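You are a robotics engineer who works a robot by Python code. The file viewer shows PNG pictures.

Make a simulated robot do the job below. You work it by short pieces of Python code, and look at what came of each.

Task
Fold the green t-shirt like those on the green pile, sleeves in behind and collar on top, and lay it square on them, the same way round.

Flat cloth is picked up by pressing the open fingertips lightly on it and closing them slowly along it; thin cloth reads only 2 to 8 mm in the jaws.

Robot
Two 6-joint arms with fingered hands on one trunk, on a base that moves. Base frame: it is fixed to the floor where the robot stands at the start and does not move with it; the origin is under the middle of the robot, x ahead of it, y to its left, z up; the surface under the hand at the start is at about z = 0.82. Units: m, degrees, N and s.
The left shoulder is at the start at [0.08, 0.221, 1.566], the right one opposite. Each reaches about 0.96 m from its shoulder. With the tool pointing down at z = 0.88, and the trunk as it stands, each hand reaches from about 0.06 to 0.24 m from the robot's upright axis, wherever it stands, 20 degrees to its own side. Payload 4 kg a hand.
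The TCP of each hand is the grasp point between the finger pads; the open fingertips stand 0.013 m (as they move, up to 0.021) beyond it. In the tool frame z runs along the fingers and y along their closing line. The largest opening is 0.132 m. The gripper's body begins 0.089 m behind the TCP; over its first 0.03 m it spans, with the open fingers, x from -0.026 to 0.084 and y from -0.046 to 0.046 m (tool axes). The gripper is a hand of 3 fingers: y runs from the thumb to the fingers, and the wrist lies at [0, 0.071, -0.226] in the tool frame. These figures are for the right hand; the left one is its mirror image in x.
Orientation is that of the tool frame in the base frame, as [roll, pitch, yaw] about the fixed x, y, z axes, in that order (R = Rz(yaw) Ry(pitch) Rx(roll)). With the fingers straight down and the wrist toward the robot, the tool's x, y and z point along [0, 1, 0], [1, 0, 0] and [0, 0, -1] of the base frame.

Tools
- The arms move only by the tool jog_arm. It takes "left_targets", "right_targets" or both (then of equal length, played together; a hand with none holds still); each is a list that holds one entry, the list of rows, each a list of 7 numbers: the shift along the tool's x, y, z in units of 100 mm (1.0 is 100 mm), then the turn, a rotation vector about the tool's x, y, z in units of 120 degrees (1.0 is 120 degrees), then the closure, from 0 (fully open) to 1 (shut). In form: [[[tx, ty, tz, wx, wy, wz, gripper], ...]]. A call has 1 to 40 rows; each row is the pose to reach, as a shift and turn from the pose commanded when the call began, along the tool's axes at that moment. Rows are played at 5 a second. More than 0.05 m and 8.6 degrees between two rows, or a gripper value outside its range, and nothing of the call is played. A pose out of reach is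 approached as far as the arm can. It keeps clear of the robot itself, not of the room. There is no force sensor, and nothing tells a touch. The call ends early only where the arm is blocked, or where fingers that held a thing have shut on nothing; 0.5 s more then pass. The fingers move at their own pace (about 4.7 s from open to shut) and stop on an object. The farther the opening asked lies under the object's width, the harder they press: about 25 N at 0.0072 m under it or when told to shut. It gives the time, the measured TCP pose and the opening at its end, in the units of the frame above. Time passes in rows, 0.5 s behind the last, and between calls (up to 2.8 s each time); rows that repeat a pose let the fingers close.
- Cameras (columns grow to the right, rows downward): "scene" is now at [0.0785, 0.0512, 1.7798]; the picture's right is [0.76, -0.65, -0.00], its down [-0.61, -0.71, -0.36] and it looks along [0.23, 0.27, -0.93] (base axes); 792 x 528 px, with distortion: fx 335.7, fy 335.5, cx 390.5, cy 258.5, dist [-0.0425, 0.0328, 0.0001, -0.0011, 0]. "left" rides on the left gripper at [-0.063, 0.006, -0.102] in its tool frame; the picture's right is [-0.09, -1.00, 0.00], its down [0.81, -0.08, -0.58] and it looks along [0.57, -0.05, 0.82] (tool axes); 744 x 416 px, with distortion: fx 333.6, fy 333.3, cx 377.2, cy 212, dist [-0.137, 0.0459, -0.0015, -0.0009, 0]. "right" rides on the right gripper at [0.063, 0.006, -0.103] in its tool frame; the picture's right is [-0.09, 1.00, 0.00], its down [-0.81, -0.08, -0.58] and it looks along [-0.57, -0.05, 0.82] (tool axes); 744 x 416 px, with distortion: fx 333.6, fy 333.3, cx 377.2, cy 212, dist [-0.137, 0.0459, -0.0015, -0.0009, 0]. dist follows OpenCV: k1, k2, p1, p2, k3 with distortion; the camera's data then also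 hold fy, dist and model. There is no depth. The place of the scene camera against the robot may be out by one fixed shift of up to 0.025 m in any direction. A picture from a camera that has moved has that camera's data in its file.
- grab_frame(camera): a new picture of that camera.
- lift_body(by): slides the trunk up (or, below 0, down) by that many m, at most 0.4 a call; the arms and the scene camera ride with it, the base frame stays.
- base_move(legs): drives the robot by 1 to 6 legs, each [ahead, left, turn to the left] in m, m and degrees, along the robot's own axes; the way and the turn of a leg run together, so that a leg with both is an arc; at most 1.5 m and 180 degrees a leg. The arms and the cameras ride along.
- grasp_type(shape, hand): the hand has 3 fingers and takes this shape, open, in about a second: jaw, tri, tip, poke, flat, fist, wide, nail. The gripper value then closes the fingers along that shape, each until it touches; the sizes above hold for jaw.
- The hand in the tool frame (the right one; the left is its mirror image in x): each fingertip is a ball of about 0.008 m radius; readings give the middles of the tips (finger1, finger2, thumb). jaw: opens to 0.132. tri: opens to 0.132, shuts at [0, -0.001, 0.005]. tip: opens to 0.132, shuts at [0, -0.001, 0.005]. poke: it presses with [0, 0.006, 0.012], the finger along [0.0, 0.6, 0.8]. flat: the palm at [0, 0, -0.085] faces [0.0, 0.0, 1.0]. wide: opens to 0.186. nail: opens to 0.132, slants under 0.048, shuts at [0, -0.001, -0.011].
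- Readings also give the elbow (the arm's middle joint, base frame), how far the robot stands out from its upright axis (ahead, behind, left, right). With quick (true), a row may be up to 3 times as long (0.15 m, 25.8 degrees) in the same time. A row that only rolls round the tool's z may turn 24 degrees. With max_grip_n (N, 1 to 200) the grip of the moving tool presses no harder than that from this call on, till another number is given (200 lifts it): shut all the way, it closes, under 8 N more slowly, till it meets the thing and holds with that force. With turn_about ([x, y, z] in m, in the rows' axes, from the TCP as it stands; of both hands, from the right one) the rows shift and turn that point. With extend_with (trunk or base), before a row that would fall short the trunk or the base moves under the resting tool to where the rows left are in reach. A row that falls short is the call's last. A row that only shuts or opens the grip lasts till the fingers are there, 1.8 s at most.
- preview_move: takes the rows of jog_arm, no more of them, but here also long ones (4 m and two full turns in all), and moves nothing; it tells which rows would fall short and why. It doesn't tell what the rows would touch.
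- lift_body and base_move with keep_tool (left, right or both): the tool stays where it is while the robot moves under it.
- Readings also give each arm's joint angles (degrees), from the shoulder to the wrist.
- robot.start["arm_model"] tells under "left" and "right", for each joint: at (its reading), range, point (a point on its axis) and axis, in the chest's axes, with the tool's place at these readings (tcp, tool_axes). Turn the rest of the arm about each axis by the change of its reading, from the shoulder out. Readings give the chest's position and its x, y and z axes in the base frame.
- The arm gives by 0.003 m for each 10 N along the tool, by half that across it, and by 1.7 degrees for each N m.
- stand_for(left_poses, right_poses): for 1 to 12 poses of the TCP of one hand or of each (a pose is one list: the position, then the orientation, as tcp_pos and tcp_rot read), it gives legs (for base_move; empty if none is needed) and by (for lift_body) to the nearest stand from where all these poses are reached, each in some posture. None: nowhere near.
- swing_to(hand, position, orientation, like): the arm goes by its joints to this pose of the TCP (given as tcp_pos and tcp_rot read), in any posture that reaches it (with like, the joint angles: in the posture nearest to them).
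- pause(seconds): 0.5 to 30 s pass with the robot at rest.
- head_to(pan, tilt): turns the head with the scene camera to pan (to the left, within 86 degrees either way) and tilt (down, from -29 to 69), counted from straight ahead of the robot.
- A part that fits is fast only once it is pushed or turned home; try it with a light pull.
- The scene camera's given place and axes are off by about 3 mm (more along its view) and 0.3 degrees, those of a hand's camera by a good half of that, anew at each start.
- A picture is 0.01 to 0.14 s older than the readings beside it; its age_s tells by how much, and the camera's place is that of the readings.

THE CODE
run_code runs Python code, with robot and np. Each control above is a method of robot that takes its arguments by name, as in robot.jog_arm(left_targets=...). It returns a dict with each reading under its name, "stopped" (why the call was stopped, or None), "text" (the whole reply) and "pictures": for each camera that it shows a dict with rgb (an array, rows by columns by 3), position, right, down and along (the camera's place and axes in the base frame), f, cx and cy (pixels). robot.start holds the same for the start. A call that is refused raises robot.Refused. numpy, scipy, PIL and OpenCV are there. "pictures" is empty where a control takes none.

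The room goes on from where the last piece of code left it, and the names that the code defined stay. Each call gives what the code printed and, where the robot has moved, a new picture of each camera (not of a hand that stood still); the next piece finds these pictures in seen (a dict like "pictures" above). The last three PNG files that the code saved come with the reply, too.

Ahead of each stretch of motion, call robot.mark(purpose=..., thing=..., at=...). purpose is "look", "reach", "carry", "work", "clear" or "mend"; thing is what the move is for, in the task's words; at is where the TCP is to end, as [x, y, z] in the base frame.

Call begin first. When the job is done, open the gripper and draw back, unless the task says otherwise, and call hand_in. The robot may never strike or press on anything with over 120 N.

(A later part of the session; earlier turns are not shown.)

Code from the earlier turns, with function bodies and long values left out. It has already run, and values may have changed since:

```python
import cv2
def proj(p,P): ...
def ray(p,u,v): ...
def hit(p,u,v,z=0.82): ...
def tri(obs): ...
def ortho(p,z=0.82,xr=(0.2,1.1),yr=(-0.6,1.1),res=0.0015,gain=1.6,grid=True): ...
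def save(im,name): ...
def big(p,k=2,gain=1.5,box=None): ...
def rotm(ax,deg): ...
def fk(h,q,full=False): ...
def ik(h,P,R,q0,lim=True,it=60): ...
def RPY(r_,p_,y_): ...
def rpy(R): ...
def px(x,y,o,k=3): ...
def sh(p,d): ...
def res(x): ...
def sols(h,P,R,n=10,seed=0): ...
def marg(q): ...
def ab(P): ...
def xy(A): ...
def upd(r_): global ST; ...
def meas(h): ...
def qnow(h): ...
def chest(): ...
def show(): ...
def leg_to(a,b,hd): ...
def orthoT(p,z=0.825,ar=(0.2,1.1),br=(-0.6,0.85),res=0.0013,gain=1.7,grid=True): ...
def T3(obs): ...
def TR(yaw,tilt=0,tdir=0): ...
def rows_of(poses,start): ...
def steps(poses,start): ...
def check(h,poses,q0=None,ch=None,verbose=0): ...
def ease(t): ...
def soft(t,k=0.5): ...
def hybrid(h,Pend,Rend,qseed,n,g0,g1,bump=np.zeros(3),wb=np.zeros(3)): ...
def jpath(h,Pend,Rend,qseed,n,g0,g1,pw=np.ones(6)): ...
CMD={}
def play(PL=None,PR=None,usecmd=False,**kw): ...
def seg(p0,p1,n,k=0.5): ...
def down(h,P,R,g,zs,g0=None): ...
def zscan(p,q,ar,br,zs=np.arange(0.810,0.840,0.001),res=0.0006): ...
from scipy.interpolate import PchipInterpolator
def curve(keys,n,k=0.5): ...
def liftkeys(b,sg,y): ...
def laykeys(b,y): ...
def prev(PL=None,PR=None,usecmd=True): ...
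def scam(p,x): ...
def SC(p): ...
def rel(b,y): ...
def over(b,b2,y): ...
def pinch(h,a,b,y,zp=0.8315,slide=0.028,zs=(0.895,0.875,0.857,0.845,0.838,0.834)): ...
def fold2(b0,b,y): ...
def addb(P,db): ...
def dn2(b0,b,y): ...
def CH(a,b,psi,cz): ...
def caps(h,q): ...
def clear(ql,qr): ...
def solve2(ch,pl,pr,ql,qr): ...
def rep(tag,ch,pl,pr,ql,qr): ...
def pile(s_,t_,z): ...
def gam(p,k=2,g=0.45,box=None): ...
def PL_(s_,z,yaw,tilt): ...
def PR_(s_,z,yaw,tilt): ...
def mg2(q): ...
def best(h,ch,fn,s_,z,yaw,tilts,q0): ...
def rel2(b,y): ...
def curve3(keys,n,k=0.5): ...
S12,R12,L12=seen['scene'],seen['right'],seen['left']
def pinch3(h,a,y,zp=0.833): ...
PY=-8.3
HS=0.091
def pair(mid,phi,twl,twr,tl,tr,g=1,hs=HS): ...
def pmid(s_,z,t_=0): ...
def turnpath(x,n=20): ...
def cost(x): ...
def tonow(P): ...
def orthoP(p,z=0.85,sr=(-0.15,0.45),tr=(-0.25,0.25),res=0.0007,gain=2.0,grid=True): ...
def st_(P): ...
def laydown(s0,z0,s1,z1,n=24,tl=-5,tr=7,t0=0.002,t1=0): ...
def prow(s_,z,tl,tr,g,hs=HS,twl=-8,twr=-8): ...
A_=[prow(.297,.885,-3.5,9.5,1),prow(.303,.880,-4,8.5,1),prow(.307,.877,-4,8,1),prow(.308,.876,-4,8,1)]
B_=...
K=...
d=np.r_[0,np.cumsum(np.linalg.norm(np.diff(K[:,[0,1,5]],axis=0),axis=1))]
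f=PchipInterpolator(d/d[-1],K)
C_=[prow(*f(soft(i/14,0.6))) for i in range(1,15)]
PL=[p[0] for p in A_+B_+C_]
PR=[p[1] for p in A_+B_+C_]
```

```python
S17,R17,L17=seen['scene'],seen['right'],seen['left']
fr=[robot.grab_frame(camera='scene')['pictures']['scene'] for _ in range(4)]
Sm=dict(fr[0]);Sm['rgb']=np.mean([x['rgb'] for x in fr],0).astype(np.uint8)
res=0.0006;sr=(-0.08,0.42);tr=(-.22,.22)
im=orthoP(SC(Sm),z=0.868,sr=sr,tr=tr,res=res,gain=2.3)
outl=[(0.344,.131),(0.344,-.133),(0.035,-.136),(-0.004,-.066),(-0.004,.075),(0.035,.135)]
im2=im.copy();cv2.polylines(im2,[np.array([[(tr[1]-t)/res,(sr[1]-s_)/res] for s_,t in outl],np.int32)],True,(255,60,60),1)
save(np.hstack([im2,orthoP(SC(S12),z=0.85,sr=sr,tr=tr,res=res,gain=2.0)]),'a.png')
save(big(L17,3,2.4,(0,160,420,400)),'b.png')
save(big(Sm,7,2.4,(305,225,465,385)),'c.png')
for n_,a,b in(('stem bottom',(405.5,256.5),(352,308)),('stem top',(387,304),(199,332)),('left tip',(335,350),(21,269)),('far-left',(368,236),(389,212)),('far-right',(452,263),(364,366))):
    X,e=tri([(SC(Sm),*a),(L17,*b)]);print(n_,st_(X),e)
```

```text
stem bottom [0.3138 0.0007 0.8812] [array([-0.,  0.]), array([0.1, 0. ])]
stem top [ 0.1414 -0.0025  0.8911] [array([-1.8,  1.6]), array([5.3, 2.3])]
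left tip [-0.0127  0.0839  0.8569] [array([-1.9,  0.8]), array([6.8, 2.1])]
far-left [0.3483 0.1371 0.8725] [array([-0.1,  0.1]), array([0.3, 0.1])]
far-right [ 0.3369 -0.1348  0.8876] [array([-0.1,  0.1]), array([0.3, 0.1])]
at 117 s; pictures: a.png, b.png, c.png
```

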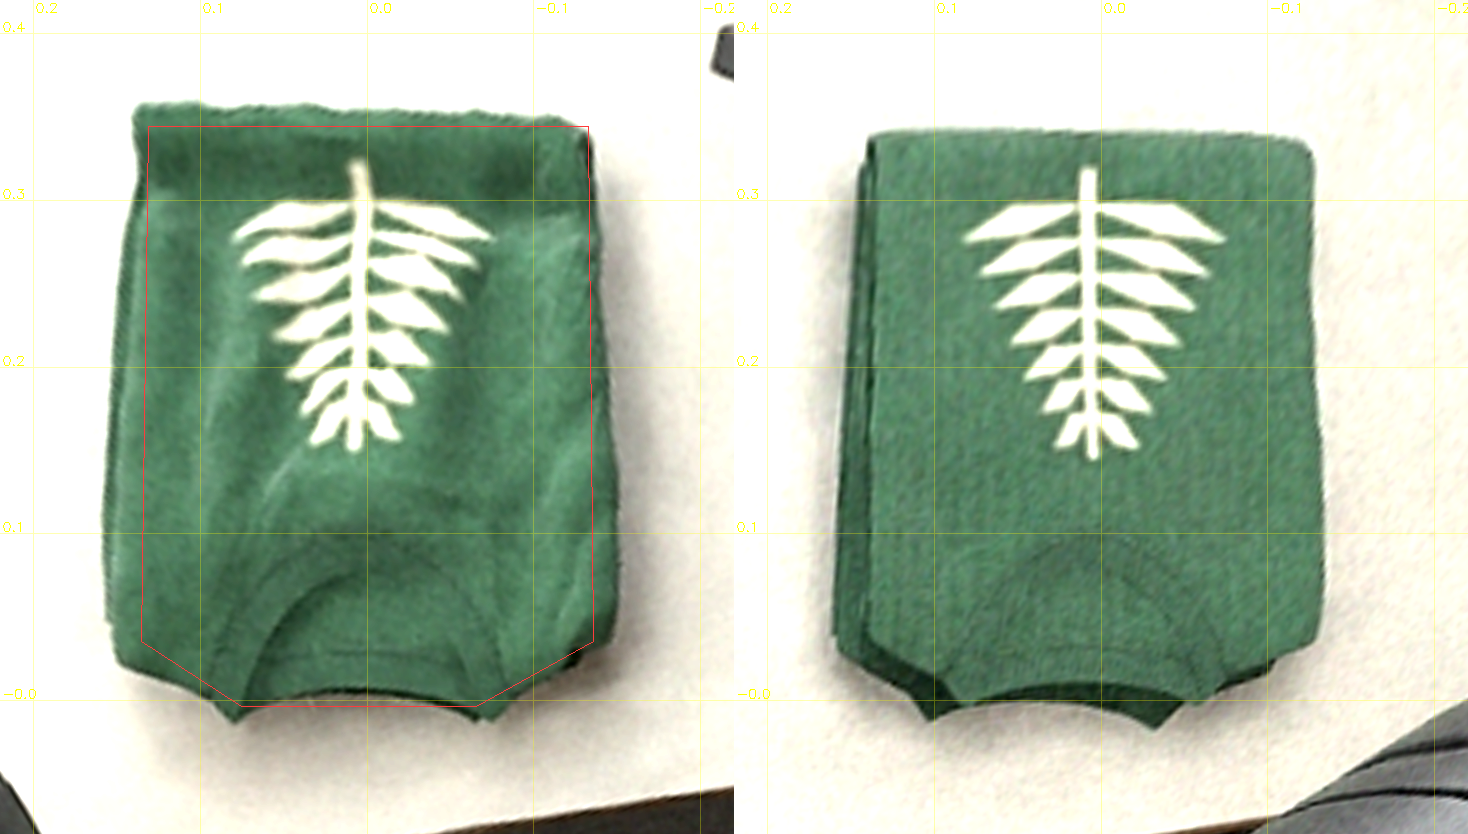

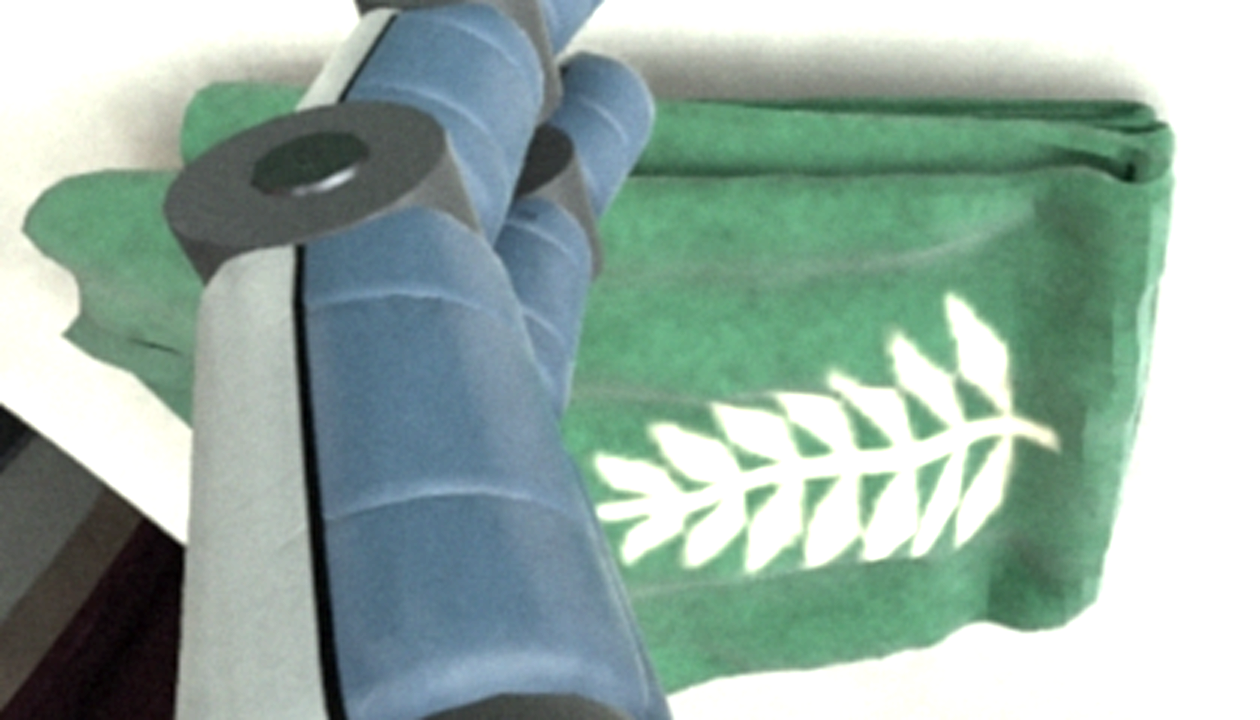

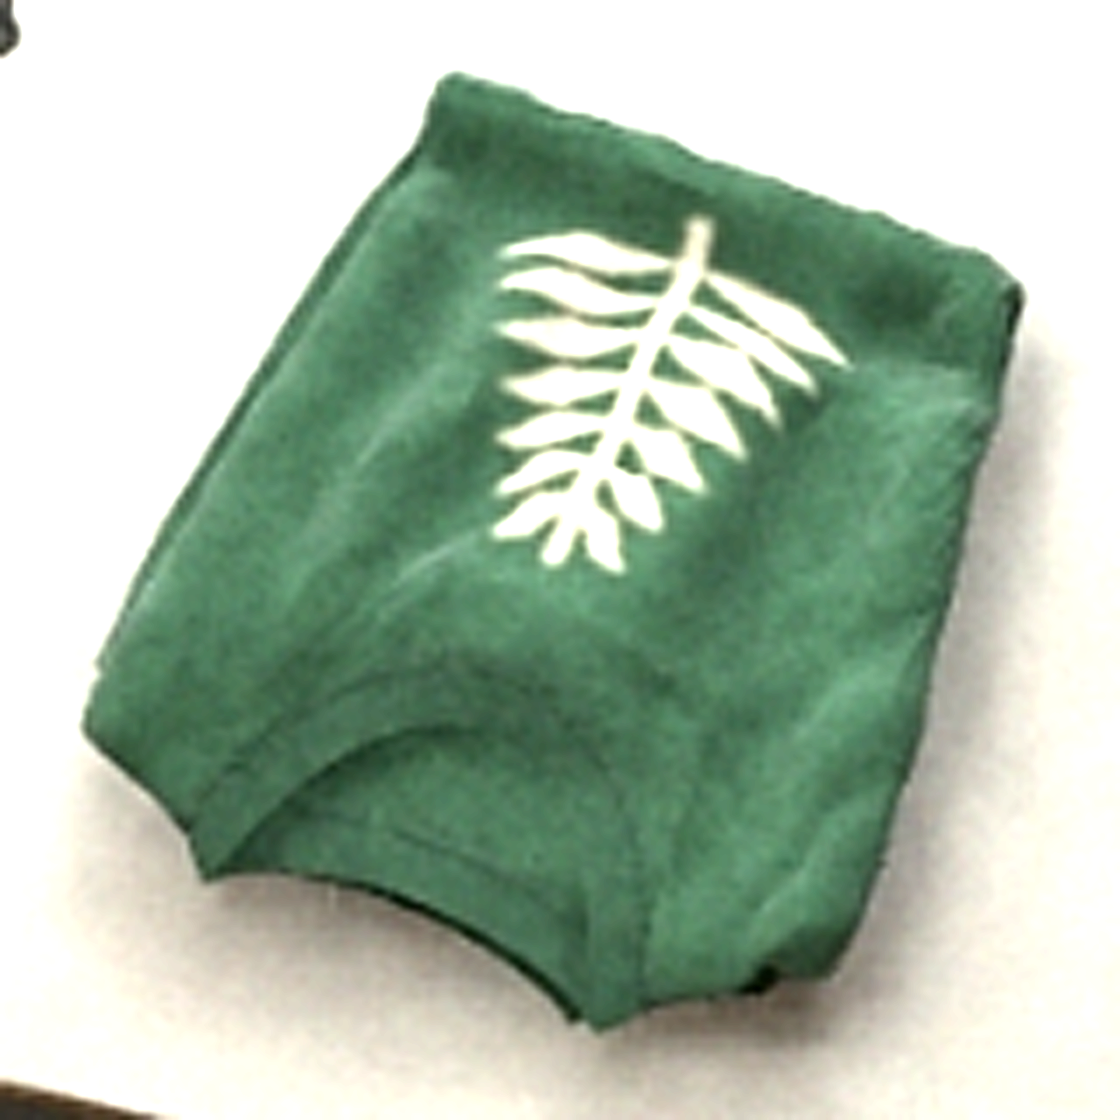

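Request:
hand_in()

```text
Handed in.
```

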